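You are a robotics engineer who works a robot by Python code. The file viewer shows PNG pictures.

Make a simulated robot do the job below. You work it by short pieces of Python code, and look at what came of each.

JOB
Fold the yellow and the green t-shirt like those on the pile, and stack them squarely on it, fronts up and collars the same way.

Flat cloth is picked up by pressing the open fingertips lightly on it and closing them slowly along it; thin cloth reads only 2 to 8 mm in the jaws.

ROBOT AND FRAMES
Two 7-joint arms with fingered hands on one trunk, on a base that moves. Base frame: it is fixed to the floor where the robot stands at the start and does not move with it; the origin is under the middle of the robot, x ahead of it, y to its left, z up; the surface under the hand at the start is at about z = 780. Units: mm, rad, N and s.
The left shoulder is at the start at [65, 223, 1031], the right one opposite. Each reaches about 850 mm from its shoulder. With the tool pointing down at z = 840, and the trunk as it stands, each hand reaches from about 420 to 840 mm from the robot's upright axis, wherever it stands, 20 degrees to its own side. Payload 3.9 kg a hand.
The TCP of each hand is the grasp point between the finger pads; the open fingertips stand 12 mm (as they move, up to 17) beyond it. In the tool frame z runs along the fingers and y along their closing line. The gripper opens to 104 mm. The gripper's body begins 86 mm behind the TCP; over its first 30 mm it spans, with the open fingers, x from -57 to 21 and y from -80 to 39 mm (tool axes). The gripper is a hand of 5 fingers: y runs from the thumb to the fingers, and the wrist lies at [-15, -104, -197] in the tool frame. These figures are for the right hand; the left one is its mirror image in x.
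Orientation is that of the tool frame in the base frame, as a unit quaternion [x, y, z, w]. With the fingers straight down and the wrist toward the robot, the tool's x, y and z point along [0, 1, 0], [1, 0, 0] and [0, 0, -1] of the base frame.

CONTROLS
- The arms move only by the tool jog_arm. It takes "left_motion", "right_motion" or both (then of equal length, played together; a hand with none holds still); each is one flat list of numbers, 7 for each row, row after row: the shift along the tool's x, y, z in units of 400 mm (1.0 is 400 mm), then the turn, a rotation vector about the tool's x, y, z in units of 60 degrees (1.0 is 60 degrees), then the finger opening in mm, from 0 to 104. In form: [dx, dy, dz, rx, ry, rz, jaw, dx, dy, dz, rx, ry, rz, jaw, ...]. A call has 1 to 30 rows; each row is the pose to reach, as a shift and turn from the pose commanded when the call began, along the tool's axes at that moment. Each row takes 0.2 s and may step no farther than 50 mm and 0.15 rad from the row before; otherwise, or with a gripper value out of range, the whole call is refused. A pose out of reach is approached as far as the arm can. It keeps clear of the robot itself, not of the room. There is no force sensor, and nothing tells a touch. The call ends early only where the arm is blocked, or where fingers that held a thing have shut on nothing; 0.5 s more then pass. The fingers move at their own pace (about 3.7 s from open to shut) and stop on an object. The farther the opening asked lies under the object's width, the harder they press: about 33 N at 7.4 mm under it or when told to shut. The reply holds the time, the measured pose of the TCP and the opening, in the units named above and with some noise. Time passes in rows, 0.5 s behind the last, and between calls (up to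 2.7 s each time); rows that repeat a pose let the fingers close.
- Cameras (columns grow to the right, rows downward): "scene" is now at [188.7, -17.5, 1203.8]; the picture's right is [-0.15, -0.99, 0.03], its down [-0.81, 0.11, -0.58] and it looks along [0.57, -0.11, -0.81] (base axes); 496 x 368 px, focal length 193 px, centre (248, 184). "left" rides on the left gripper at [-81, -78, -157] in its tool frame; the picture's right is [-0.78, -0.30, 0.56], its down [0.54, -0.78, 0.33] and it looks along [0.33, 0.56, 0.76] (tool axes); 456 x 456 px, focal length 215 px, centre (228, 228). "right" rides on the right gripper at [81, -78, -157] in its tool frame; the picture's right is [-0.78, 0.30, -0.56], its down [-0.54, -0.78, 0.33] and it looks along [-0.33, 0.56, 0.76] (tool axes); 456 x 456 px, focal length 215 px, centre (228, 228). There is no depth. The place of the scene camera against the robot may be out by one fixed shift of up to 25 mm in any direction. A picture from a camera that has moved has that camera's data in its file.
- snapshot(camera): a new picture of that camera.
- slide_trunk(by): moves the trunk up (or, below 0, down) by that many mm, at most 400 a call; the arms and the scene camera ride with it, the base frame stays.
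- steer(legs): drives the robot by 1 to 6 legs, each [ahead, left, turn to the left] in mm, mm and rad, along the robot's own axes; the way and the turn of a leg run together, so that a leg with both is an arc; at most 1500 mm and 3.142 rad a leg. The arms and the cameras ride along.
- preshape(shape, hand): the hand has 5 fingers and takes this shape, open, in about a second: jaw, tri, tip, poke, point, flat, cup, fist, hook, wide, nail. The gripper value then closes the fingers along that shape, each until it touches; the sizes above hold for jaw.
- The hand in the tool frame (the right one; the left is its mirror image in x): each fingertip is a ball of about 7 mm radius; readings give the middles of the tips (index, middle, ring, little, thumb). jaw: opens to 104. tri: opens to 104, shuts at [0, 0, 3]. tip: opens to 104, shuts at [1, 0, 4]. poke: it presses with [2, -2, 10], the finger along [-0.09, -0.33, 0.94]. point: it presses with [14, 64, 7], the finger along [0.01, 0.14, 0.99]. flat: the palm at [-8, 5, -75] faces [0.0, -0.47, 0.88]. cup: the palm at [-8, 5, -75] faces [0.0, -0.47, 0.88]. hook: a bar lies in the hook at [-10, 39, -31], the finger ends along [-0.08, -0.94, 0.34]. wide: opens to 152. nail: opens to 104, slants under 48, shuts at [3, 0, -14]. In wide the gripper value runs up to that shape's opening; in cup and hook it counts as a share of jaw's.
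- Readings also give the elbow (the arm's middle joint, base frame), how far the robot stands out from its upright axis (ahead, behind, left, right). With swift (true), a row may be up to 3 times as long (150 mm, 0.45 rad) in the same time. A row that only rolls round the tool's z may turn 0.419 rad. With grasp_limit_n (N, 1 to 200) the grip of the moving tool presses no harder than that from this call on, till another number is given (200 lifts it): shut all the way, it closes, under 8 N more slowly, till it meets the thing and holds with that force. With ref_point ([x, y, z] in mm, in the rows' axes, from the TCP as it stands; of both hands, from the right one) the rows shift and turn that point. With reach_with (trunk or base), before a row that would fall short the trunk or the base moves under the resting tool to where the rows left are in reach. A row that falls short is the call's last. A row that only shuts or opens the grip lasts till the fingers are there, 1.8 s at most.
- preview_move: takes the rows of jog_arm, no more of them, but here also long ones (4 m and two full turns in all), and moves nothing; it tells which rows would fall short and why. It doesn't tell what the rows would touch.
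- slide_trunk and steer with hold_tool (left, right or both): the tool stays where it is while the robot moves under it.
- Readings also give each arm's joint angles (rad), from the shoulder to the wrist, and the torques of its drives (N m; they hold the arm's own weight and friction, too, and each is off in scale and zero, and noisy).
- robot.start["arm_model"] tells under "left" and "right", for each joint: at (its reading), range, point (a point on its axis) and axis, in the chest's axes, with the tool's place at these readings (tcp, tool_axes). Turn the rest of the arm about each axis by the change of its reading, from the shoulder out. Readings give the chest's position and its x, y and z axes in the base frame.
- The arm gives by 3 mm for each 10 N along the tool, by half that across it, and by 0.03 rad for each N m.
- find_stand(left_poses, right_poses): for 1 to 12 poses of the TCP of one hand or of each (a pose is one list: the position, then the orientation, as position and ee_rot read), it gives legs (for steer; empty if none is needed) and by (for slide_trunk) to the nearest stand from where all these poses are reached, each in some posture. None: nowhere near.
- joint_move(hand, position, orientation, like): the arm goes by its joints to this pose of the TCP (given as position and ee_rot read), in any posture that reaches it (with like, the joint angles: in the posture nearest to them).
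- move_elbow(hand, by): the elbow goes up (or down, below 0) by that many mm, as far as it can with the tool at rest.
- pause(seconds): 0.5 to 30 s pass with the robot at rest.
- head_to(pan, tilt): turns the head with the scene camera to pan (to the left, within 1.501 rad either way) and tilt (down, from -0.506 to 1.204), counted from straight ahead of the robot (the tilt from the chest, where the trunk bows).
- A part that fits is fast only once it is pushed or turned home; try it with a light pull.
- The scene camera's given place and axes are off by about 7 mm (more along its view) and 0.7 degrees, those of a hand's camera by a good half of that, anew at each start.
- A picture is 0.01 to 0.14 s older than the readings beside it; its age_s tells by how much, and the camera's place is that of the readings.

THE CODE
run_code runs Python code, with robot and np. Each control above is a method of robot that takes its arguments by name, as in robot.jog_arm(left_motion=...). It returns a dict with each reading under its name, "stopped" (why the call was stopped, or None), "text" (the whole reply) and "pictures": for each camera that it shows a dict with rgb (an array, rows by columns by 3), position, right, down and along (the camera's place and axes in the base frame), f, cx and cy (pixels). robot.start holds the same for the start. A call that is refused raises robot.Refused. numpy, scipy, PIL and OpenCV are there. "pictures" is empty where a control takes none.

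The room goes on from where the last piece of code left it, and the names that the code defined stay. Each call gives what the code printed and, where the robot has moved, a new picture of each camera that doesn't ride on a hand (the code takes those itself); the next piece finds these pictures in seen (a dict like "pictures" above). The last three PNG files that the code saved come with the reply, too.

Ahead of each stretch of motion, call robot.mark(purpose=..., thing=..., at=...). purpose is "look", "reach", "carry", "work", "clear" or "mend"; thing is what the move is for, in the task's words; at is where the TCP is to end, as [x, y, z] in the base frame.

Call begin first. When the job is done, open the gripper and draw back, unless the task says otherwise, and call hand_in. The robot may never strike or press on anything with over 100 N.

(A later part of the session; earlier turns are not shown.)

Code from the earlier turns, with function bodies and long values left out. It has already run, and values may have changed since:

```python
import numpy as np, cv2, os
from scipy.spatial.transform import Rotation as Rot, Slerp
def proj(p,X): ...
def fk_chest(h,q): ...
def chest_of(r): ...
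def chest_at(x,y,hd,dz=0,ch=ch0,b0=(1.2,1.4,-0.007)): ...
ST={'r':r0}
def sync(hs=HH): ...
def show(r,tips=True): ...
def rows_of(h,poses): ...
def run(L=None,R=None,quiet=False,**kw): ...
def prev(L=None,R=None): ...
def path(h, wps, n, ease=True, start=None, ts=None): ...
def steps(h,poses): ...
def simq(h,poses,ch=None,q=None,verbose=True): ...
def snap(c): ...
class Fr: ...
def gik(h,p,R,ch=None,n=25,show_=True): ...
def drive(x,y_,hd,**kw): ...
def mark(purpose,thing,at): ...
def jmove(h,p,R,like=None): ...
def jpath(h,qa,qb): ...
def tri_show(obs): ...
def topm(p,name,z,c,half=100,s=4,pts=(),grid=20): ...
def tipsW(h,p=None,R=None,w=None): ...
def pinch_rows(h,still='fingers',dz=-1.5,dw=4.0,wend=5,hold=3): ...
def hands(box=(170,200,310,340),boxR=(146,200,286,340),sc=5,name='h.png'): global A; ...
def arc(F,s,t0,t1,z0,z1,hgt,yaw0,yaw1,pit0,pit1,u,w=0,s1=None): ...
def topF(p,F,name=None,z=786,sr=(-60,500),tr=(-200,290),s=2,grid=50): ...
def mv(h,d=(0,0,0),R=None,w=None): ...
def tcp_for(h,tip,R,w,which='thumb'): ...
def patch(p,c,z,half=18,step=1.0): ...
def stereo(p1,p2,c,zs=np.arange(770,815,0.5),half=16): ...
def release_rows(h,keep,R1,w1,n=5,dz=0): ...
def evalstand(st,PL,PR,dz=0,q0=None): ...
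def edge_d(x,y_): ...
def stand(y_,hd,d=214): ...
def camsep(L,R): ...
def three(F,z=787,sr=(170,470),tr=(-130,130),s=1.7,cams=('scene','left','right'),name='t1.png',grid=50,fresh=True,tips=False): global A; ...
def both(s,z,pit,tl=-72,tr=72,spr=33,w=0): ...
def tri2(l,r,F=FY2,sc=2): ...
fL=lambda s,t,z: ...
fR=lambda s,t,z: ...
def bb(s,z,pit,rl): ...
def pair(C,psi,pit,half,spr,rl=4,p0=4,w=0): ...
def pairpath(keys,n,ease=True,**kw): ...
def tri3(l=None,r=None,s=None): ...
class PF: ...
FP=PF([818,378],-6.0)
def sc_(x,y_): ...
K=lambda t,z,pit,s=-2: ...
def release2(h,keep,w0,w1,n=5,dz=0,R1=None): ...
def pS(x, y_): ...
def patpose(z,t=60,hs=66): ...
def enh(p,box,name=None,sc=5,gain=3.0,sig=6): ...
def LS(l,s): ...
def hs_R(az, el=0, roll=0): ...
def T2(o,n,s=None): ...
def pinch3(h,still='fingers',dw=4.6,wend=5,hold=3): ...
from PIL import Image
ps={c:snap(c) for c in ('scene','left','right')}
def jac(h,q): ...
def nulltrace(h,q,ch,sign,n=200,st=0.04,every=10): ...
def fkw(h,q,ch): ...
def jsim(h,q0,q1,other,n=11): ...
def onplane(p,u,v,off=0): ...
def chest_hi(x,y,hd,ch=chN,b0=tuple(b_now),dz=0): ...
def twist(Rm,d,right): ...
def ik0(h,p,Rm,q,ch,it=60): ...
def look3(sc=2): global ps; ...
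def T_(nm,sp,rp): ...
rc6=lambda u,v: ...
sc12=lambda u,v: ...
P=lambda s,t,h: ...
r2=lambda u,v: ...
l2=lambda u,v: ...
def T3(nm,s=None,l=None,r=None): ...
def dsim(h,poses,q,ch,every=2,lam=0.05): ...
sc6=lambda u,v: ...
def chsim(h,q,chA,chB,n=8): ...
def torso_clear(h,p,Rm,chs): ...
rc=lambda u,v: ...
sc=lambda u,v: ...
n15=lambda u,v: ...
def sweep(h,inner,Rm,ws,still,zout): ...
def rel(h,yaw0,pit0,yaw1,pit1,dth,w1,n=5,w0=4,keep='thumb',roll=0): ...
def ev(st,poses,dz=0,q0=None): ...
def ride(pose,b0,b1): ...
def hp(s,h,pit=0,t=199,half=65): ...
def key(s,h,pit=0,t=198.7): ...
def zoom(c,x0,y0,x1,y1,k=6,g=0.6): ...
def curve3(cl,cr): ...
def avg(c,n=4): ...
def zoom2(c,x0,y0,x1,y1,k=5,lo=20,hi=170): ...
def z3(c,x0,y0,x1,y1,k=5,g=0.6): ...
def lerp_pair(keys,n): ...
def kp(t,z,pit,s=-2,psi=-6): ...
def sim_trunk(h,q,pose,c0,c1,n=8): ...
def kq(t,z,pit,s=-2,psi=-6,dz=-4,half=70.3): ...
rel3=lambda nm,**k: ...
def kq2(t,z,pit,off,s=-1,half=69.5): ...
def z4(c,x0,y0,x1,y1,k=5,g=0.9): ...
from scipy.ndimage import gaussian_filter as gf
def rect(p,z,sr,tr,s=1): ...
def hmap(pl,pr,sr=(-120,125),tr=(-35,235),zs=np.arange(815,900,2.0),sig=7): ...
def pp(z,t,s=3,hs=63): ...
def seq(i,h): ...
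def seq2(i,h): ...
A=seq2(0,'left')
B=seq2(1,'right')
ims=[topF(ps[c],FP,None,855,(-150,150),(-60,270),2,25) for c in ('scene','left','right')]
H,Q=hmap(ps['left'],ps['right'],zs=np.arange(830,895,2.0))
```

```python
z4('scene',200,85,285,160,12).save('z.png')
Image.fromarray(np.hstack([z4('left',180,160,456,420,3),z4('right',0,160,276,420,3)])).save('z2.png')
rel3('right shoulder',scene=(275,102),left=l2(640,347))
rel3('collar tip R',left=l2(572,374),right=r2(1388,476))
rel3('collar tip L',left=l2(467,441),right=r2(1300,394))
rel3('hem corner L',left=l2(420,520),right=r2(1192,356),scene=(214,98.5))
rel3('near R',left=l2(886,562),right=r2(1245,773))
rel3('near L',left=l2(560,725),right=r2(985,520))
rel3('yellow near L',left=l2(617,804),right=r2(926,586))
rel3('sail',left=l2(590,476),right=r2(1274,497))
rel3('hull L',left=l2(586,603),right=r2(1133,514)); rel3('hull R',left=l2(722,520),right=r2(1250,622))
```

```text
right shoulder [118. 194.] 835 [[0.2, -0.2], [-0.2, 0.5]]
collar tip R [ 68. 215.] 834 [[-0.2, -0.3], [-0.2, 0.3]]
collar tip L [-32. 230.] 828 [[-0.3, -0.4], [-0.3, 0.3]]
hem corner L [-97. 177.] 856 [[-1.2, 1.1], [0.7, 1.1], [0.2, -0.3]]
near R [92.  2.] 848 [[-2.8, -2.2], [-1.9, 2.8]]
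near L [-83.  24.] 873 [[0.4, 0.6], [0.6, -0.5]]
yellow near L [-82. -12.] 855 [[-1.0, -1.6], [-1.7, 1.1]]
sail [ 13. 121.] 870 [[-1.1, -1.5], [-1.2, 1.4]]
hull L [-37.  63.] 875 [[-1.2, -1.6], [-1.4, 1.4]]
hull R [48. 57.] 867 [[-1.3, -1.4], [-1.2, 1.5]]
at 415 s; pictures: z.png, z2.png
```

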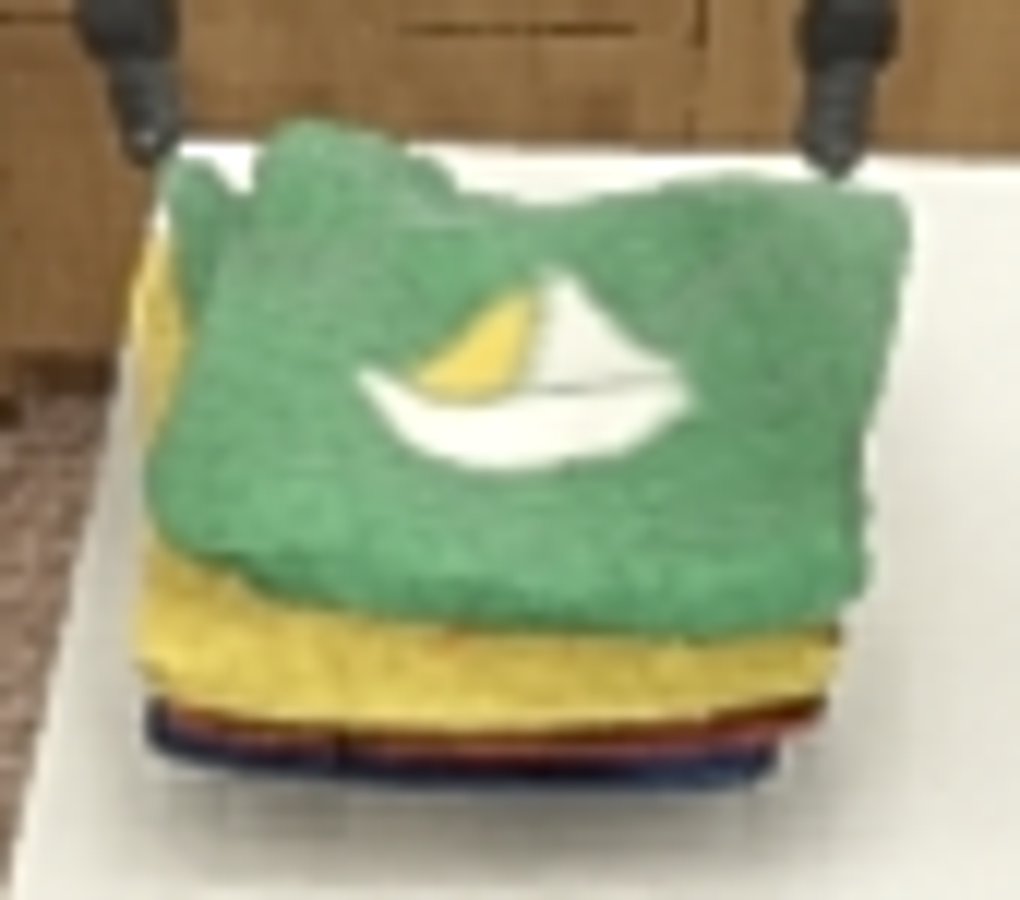

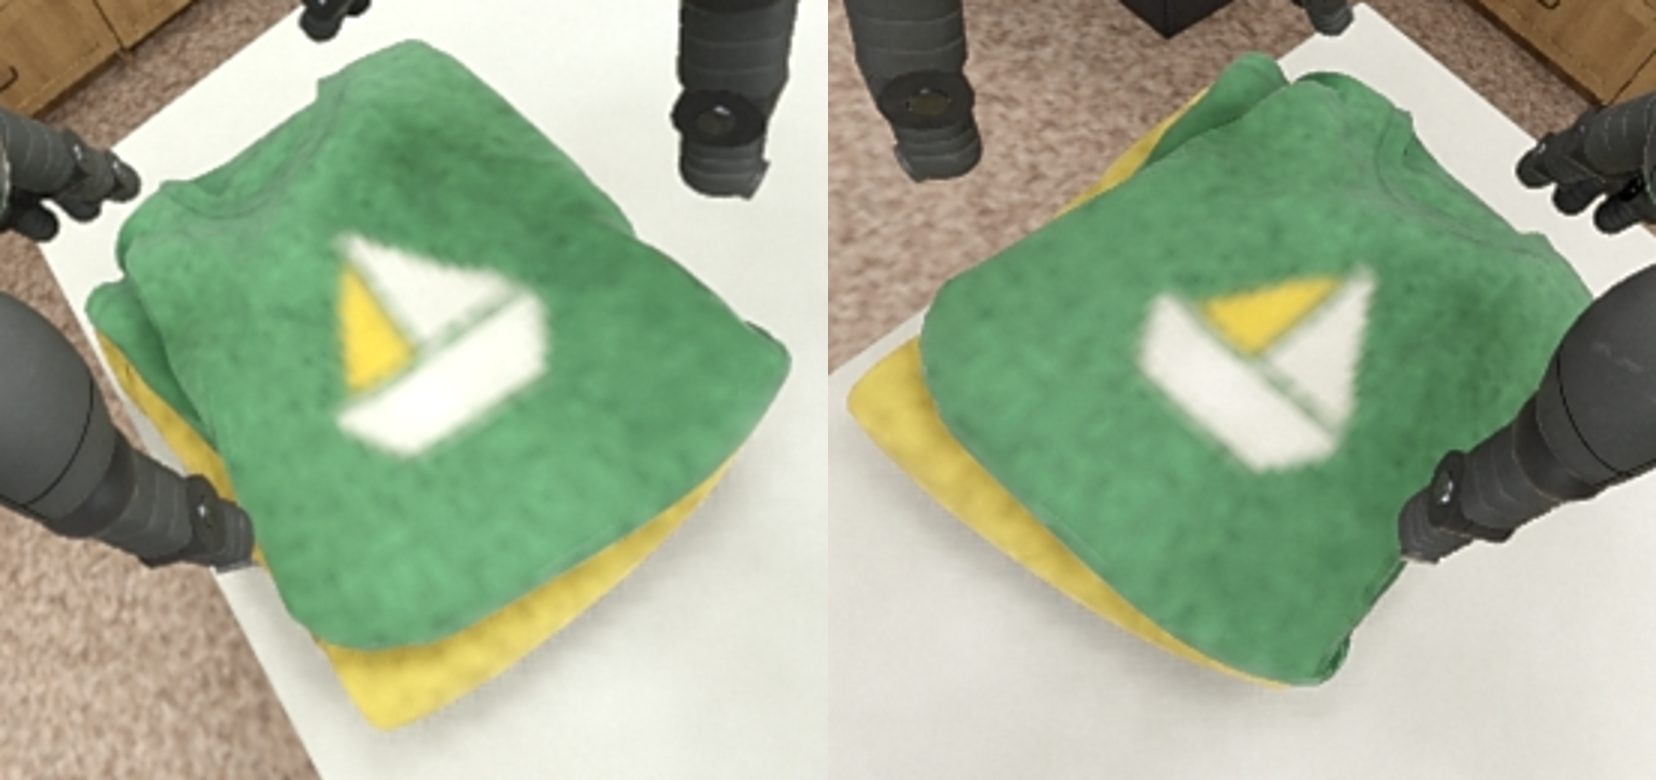

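```python
def pq(z,t=118,s=8,p0=-2): return pair(FP.p(s,t,z),-6,0,half=63,spr=13,rl=13,p0=p0,w=100)
piv=FP.p(70,5,0)
def turn(pose,a,dz=0):
    Rz=Rot.from_euler('z',a,degrees=True); return (Rz.apply(pose[0]-piv)+piv+[0,0,dz],Rz*pose[1],pose[2])
g=pq(855)
for h,gg in zip(('left','right'),g):
    for a in (0,5.5): print(h,a,[np.round(FP.st(x)).tolist()+[float(round(x[2]))] for x in tipsW(h,*turn(gg,a))])
A=path('left',[pq(892)[0],g[0]],10); B=path('right',[pq(892)[1],g[1]],10)
A+=[A[-1]]+[turn(g[0],5.5*i/7) for i in range(1,8)]; B+=[B[-1]]+[turn(g[1],5.5*i/7) for i in range(1,8)]
print(steps('left',A),camsep(*g)); pv=prev(A,B)
before=dict(ps)
if 'every row is in reach' in pv['text']:
    mark('work','square the green t-shirt on the pile',A[-1][0]); run(A,B); look3()
    for c in ('left','right','scene'): ps[c]=avg(c,6)
    ims=[topF(ps[c],FP,None,852,(-150,150),(-60,270),2,25) for c in ('scene','left','right')]
    Image.fromarray(np.hstack(ims)).save('t.png')
```

```text
left 0 [[-36.0, 172.0, 850.0], [-52.0, 176.0, 847.0], [-67.0, 61.0, 854.0]]
left 5.5 [[-51.0, 161.0, 850.0], [-68.0, 163.0, 847.0], [-72.0, 48.0, 854.0]]
right 0 [[52.0, 172.0, 850.0], [68.0, 176.0, 847.0], [83.0, 61.0, 854.0]]
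right 5.5 [[36.0, 169.0, 850.0], [52.0, 174.0, 847.0], [78.0, 62.0, 854.0]]
(np.float64(12.025477747146272), 0.013713301265670127) 73.0
every row is in reach
left fingertips at the last pose, as now bent (base frame): [[982.0, 413.0, 851.0], [987.0, 428.0, 847.0], [992.0, 445.0, 846.0], [995.0, 464.0, 861.0], [874.0, 444.0, 855.0]]
right fingertips at the last pose, as now bent (base frame): [[983.0, 325.0, 851.0], [986.0, 309.0, 847.0], [991.0, 292.0, 846.0], [993.0, 274.0, 861.0], [872.0, 294.0, 855.0]]
left  p=[930.  431.6 855.5] d=[ 0.3 -0.3  0.5] dR=[ 0.     0.001 -0.001] w=93.8
   tips(tool) i,m,t [[-6.4, 54.9, 4.0], [10.9, 58.0, 4.0], [0.0, -56.5, 2.6]]  low z [844.1 840.1 840.3 854.3 848. ]  q [1.677, 0.278, -1.445, 0.89, 1.337, -0.986, 0.583]  tau [15.02, 0.84, 5.19, 0.75, 0.11, 0.34, -0.07]
right p=[929.  306.7 855.3] d=[0.4 0.8 0.3] dR=[0.001 0.002 0.   ] w=94.7
   tips(tool) i,m,t [[6.0, 56.6, 3.0], [-11.0, 56.2, 4.0], [-0.4, -57.4, 1.6]]  low z [844.7 839.9 838.3 854.3 848.7]  q [1.541, 0.119, -0.915, 0.644, 1.087, -1.138, 0.141]  tau [20.18, -1.14, 4.23, 4.0, 0.19, 0.53, 0.03]
t 418.8 base [199.4, 438.5, -0.101] chest [219.6, 436.3, 1059.3]
at 422 s; pictures: scene, s.png, h.png, t.png
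```

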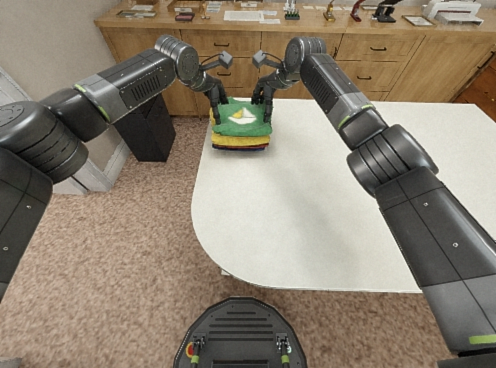

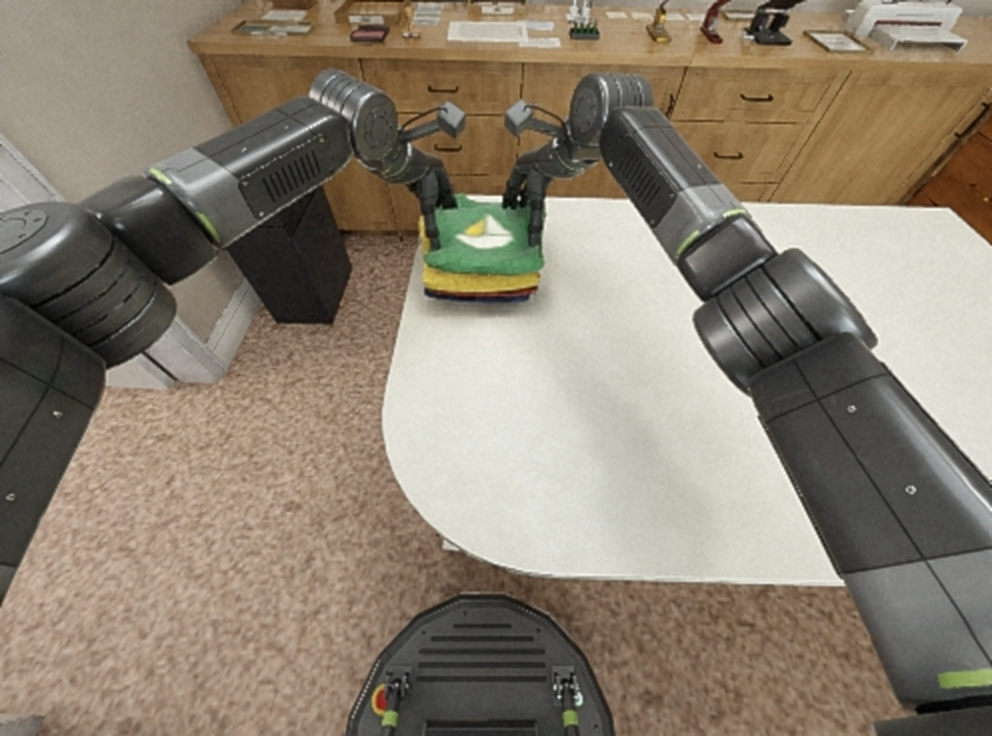

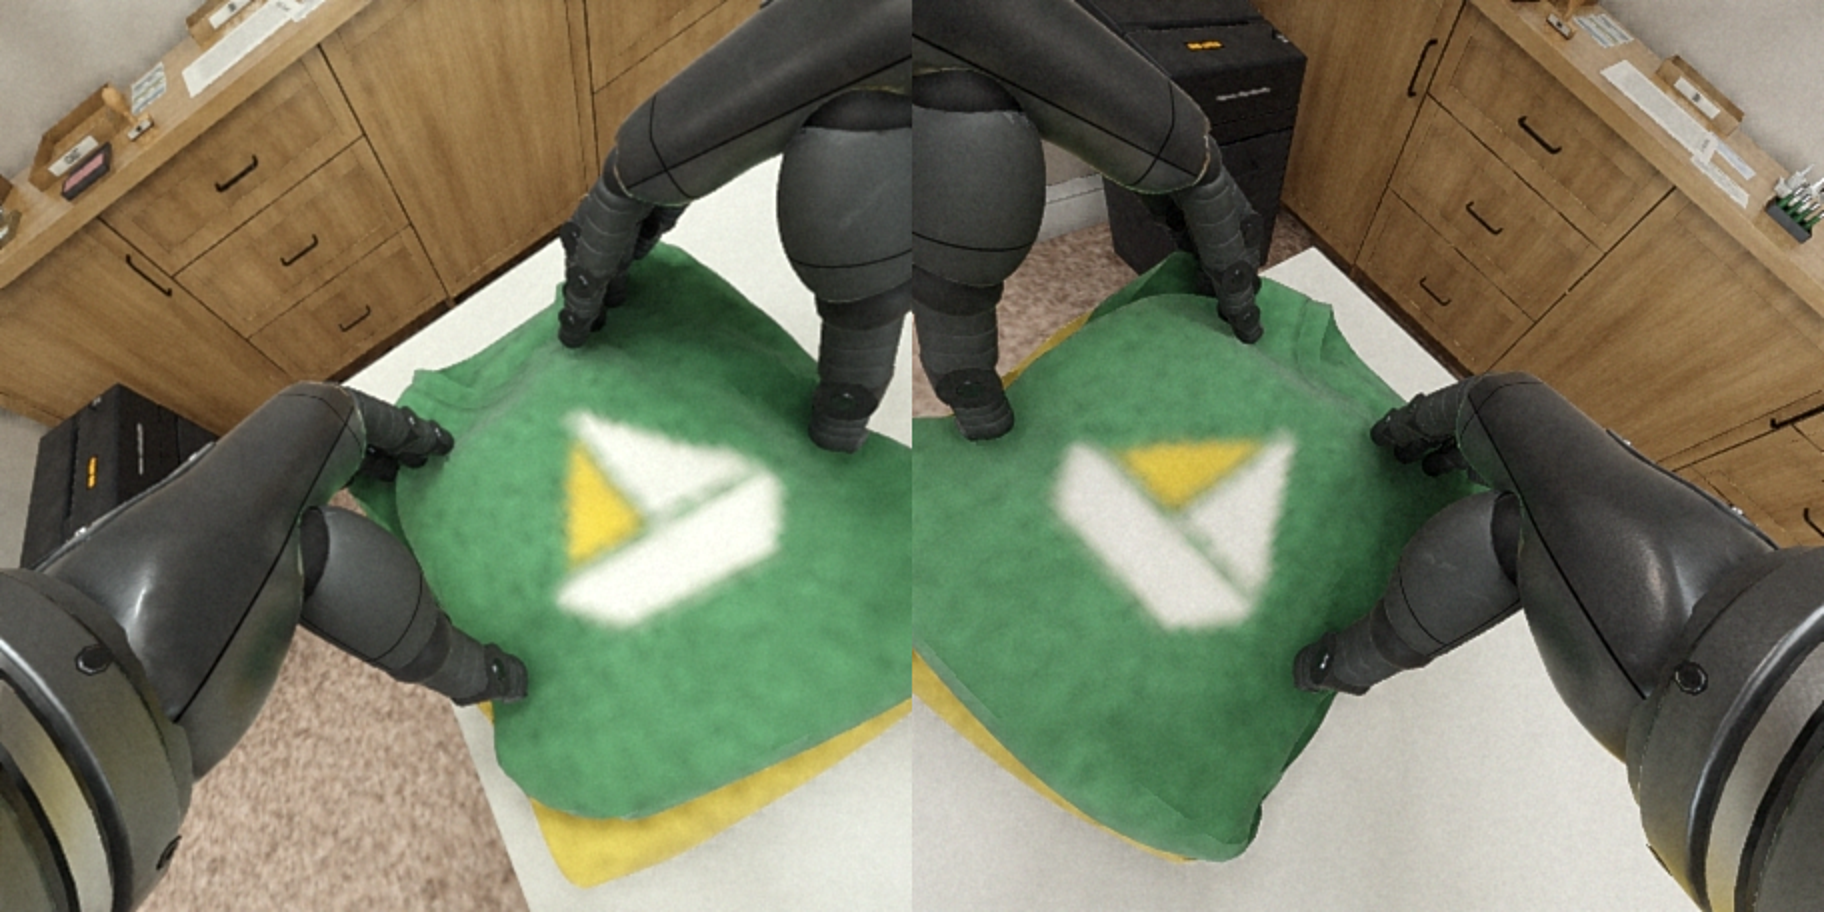

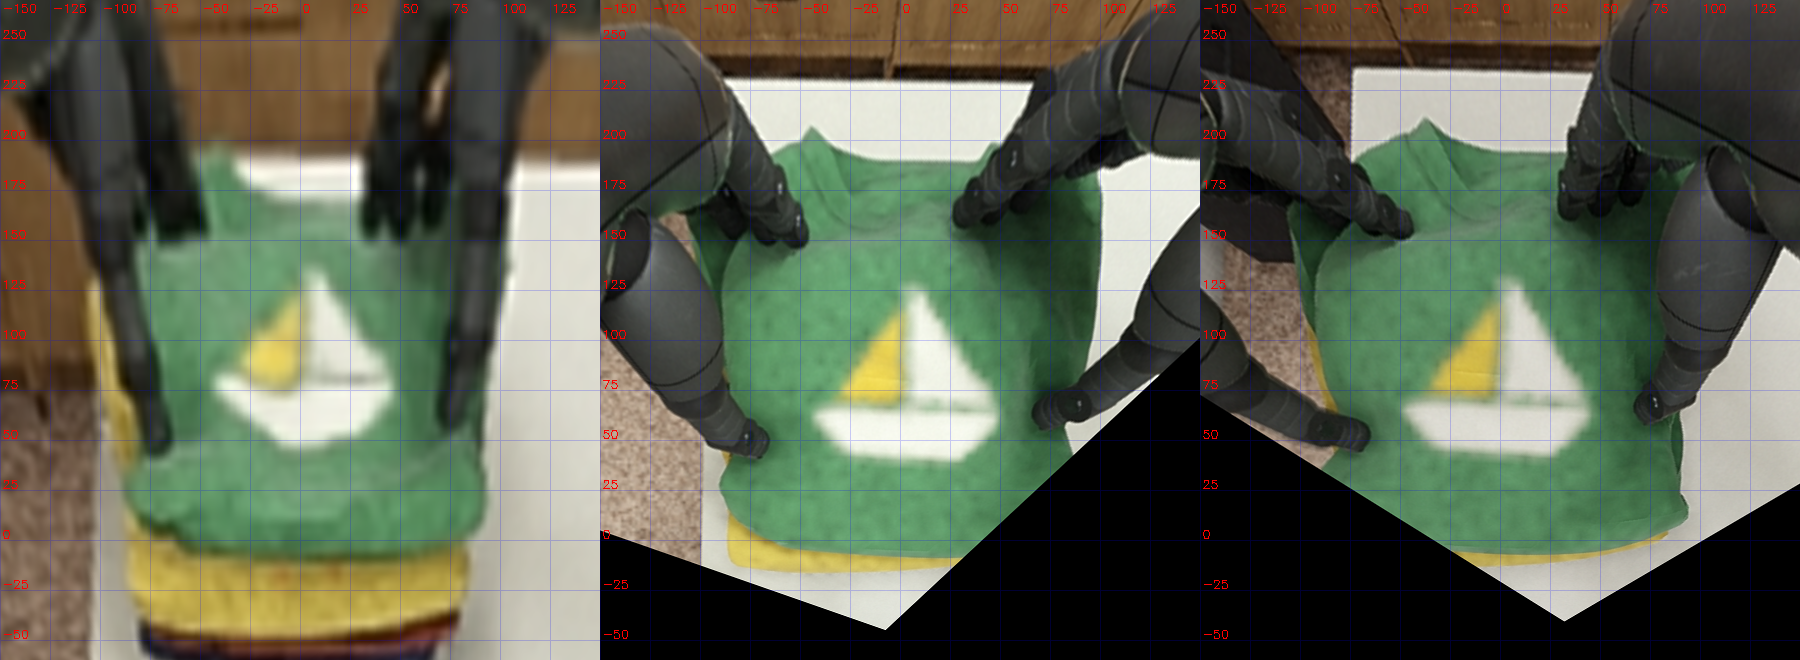

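```python
A=path('left',[mv('left',(0,0,35)),pp(950,100,0)[0]],11); B=path('right',[mv('right',(0,0,35)),pp(950,100,0)[1]],11)
mark('clear','green t-shirt',A[-1][0]); run(A,B); look3()
for c in ('left','right','scene'): ps[c]=avg(c,6)
ims=[topF(ps[c],FP,None,855,(-150,150),(-60,270),2,25) for c in ('scene','left','right')]
im0=[topF(before[c],FP,None,855,(-150,150),(-60,270),2,25) for c in ('scene','left','right')]
Image.fromarray(np.vstack([np.hstack(im0),np.hstack(ims)])).save('t.png')
```

```text
left  p=[923.9 430.5 949.9] d=[-0.1  0.3 -0.1] dR=[ 0.005  0.003 -0.   ] w=98.8
   tips(tool) i,m,t [[-6.4, 54.9, 4.0], [11.4, 57.4, 3.5], [-0.7, -57.0, 2.0]]  low z [941.1 937.7 937.6 951.6 940.4]  q [1.805, 0.298, -1.381, 0.916, 1.419, -1.089, 0.469]  tau [15.29, 1.33, 5.65, 0.84, 0.13, 0.78, -0.12]
right p=[911.3 305.1 949.6] d=[ 0.4  0.2 -0.4] dR=[-0.003 -0.003  0.004] w=96.0
   tips(tool) i,m,t [[6.0, 56.6, 3.0], [-11.0, 56.2, 4.0], [0.4, -57.8, 2.2]]  low z [942.1 937.4 936.  951.9 939.4]  q [1.611, 0.213, -0.897, 0.929, 1.011, -1.292, 0.405]  tau [20.6, -0.66, 5.54, 3.14, -0.03, 0.71, -0.03]
t 424.7 base [199.4, 438.5, -0.101] chest [219.6, 436.4, 1059.1]
at 425 s; pictures: scene, s.png, h.png, t.png
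```

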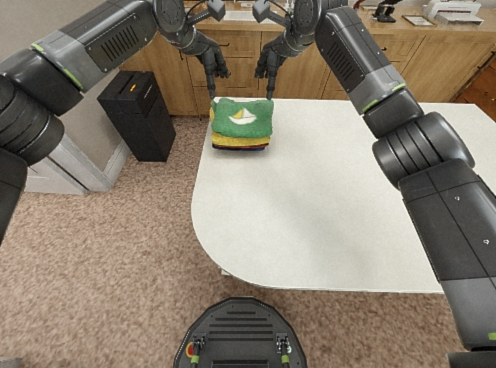

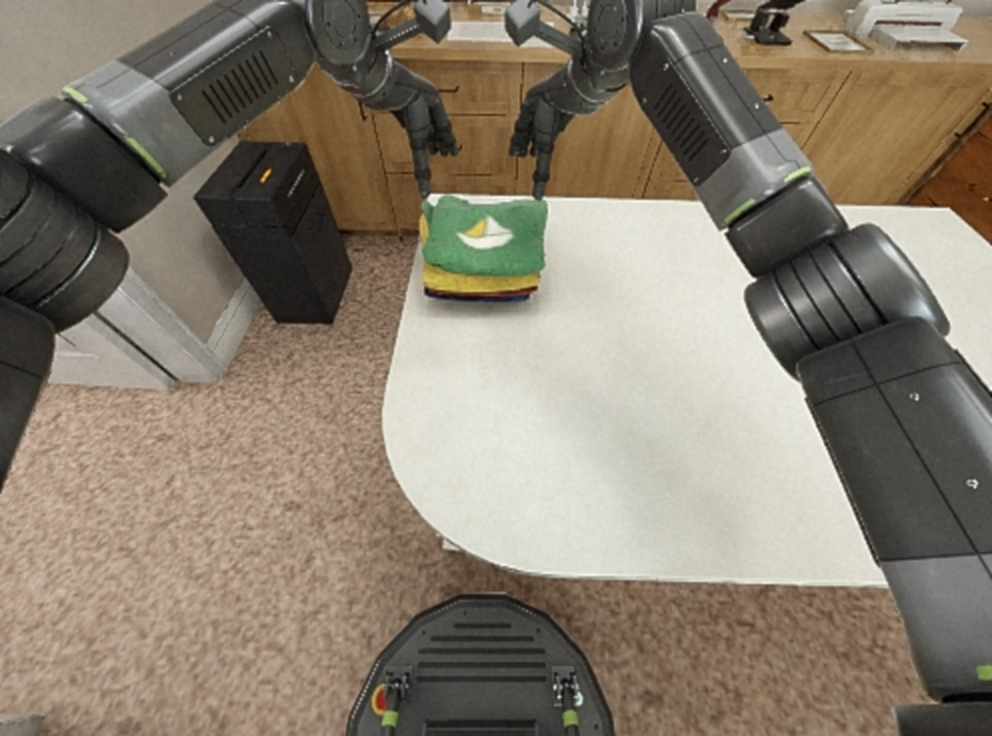

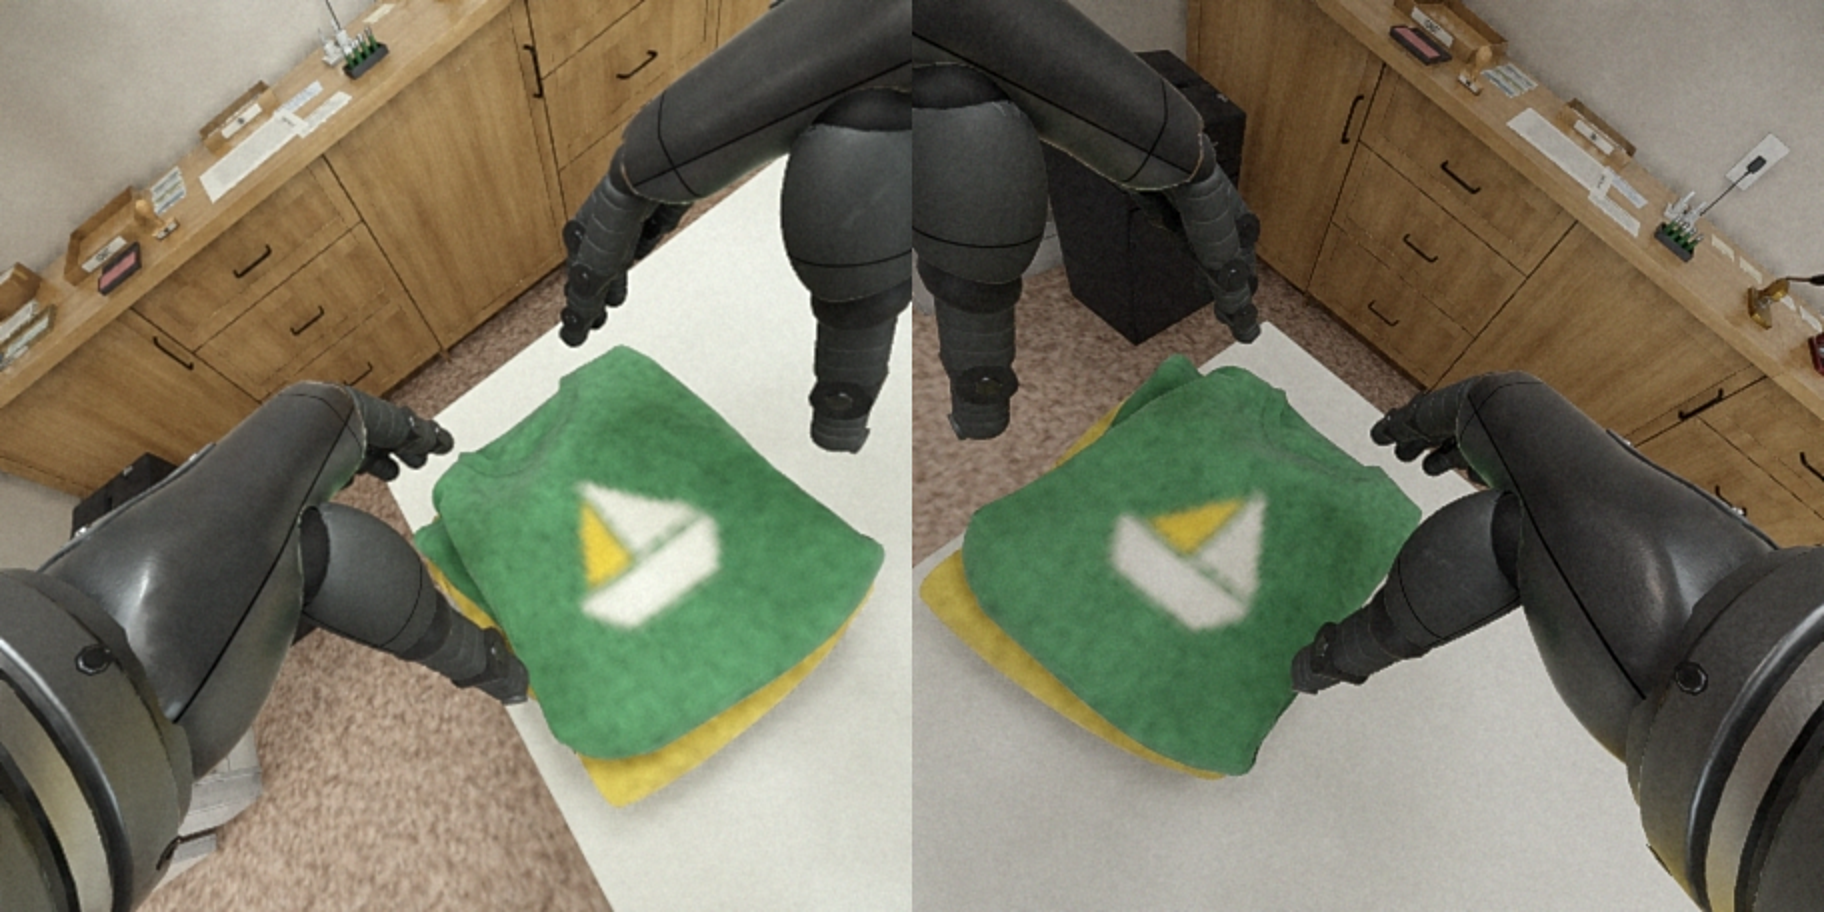

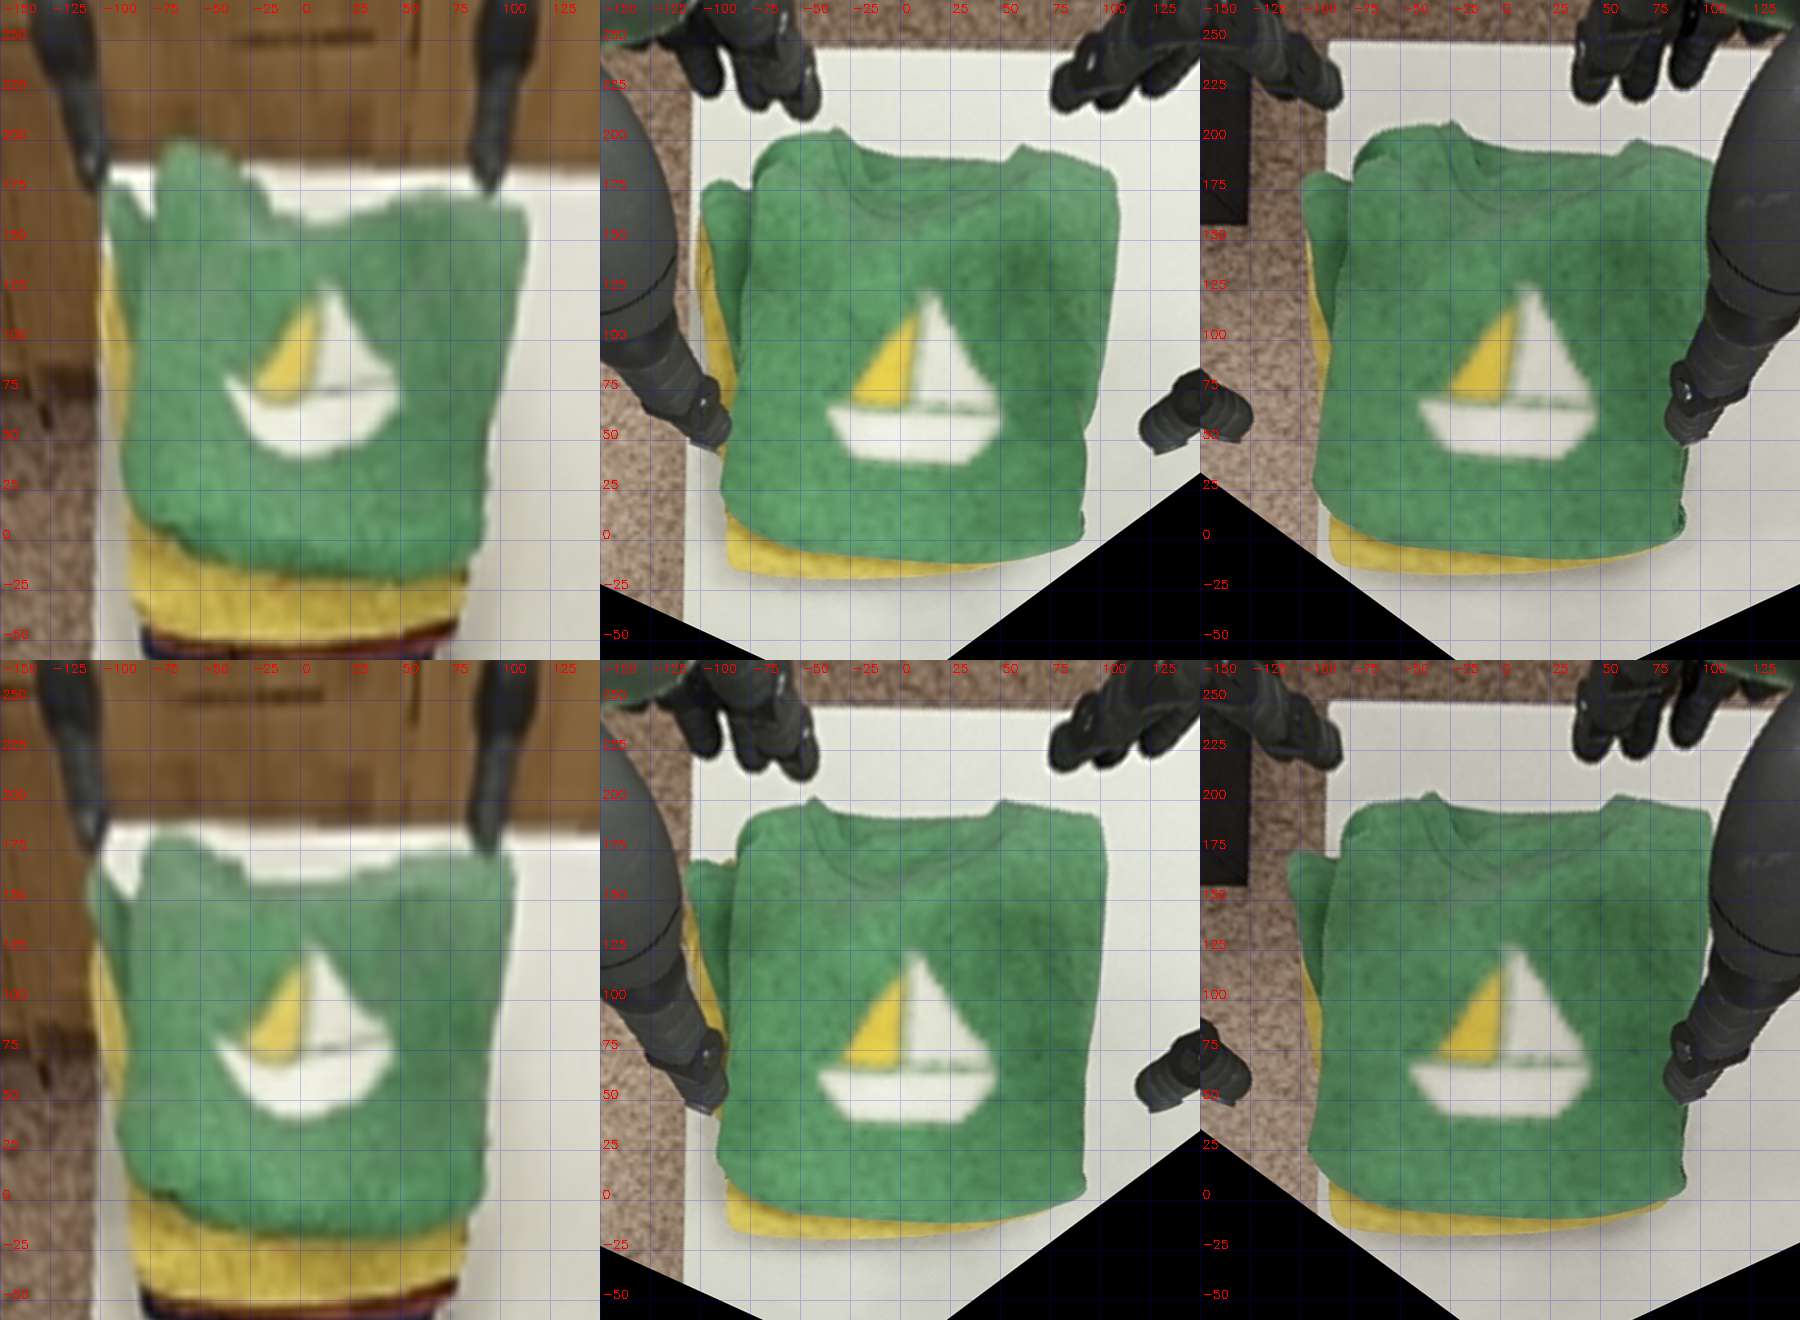

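```python
eL,eR=pair(FP.p(0,-150,985),-6,18,half=125,spr=15,rl=8,p0=1,w=100)
A=path('left',[eL],14); B=path('right',[eR],14)
r=ST['r']; ch=chest_of(r); dsim('left',A,r['left_joint angles'],ch,7); dsim('right',B,r['right_joint angles'],ch,7)
pv=prev(A,B)
if 'every row is in reach' in pv['text']:
    mark('clear','the pile',eL[0]); run(A,B); look3()
    for c in ('left','right','scene'): ps[c]=avg(c,6)
    z4('scene',200,85,285,160,12).save('z.png')
```

```text
left 6 [ 1.84  0.71 -1.43  1.77  1.15 -1.11  0.94] 0.0 [ 557.  827. 1082.]
left 13 [ 1.89  0.99 -1.4   2.35  0.99 -1.25  1.19] 0.0 [ 498.  897. 1086.]
right 6 [ 1.44  0.56 -0.87  1.77  0.92 -1.45  0.76] 0.0 [494.  23. 982.]
right 13 [ 1.37  0.8  -0.79  2.35  0.89 -1.59  0.98] 0.0 [439. -35. 981.]
every row is in reach
left fingertips at the last pose, as now bent (base frame): [[729.0, 492.0, 999.0], [737.0, 507.0, 998.0], [744.0, 523.0, 1002.0], [743.0, 541.0, 1017.0], [631.0, 538.0, 965.0]]
right fingertips at the last pose, as now bent (base frame): [[709.0, 285.0, 1000.0], [712.0, 269.0, 998.0], [715.0, 252.0, 1001.0], [711.0, 235.0, 1017.0], [602.0, 260.0, 965.0]]
left  p=[681.4 518.2 984.2] d=[-0.5  0.2 -0.8] dR=[-0.001 -0.001  0.002] w=98.8
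   tips(tool) i,m,t [[-6.4, 54.9, 4.0], [11.4, 57.4, 3.5], [-0.7, -57.0, 2.0]]  low z [ 991.1  991.4  994.2 1009.4  957.3]  q [1.868, 0.988, -1.374, 2.349, 0.984, -1.26, 1.192]  tau [8.79, -0.32, 6.73, -1.72, -0.46, 0.45, -0.11]
right p=[655.4 269.5 984.7] d=[-0.4  0.1 -0.3] dR=[-0.002  0.     0.003] w=96.0
   tips(tool) i,m,t [[6.0, 56.6, 3.0], [-11.0, 56.2, 4.0], [0.4, -57.8, 2.2]]  low z [ 993.   991.   993.  1010.1  957.5]  q [1.384, 0.805, -0.812, 2.351, 0.892, -1.58, 0.99]  tau [12.35, 1.29, 6.34, -0.6, -0.82, 0.42, 0.01]
t 428.0 base [199.4, 438.5, -0.101] chest [217.2, 436.6, 1059.2]
at 428 s; pictures: scene, s.png, h.png, z.png
```

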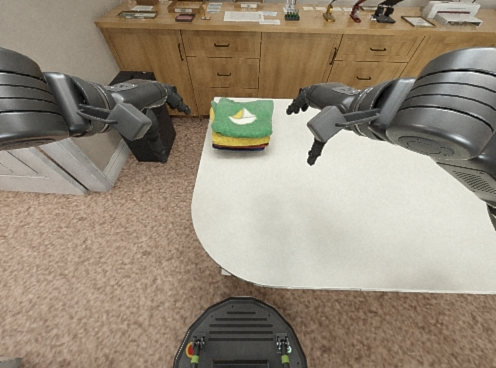

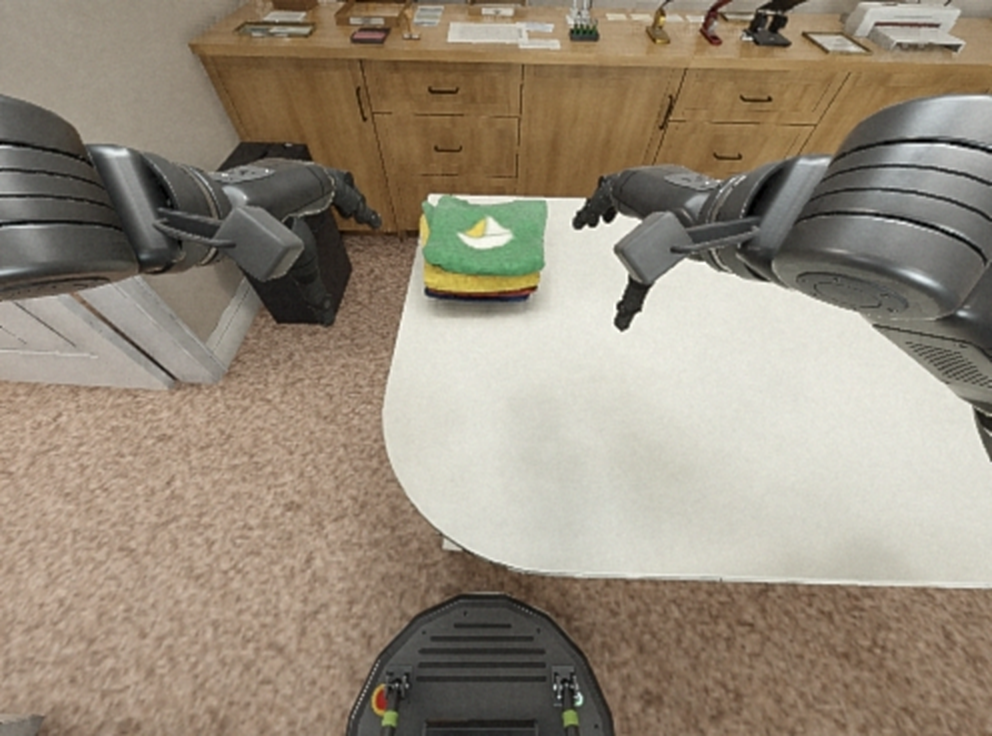

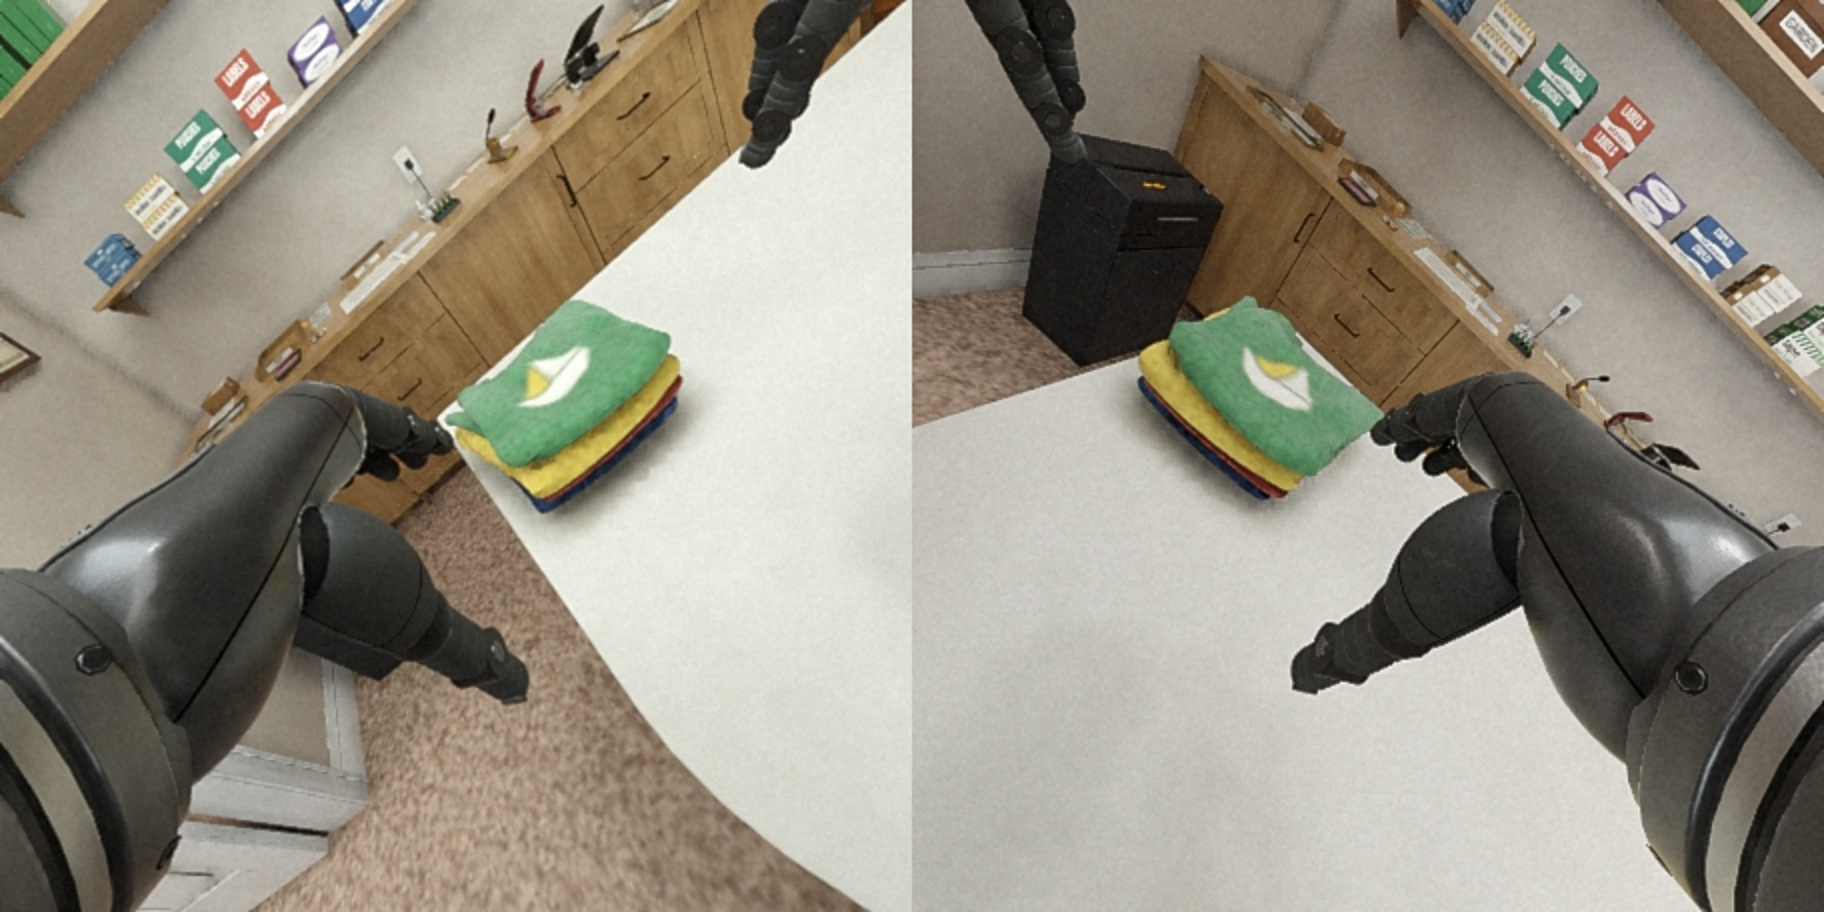

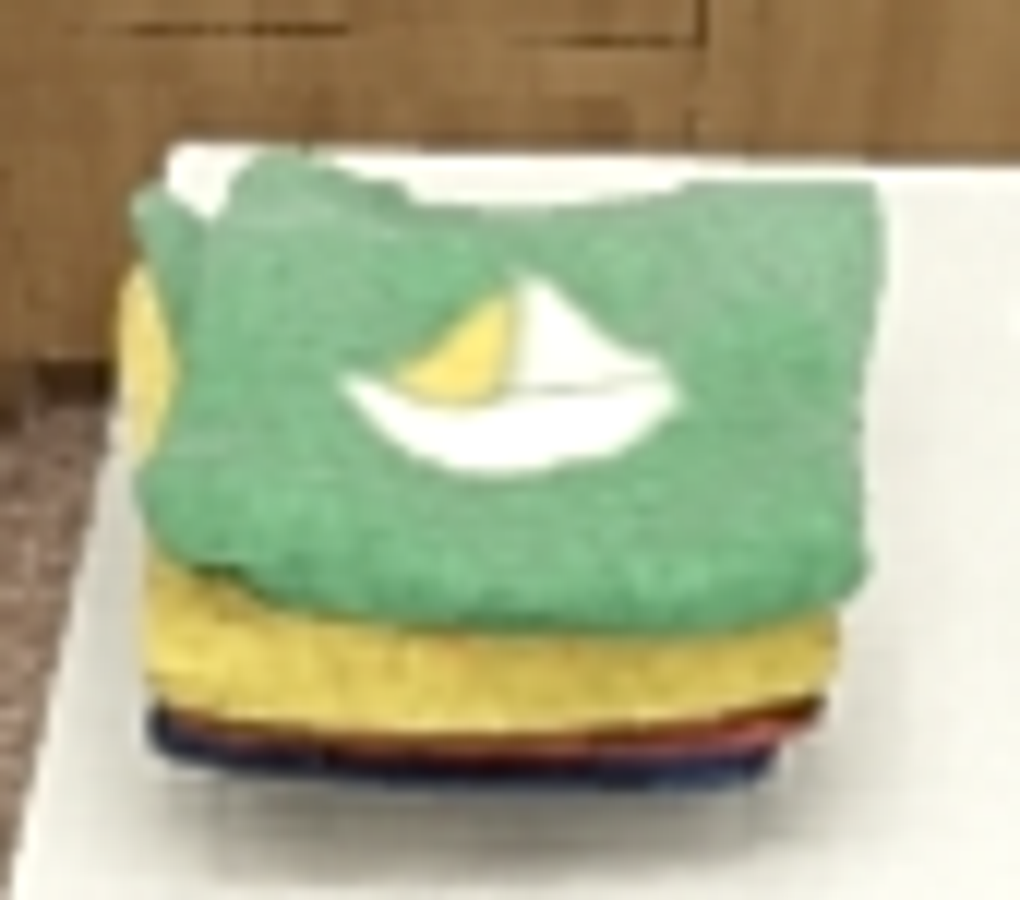

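Request:
hand_in()

```text
Handed in.
```

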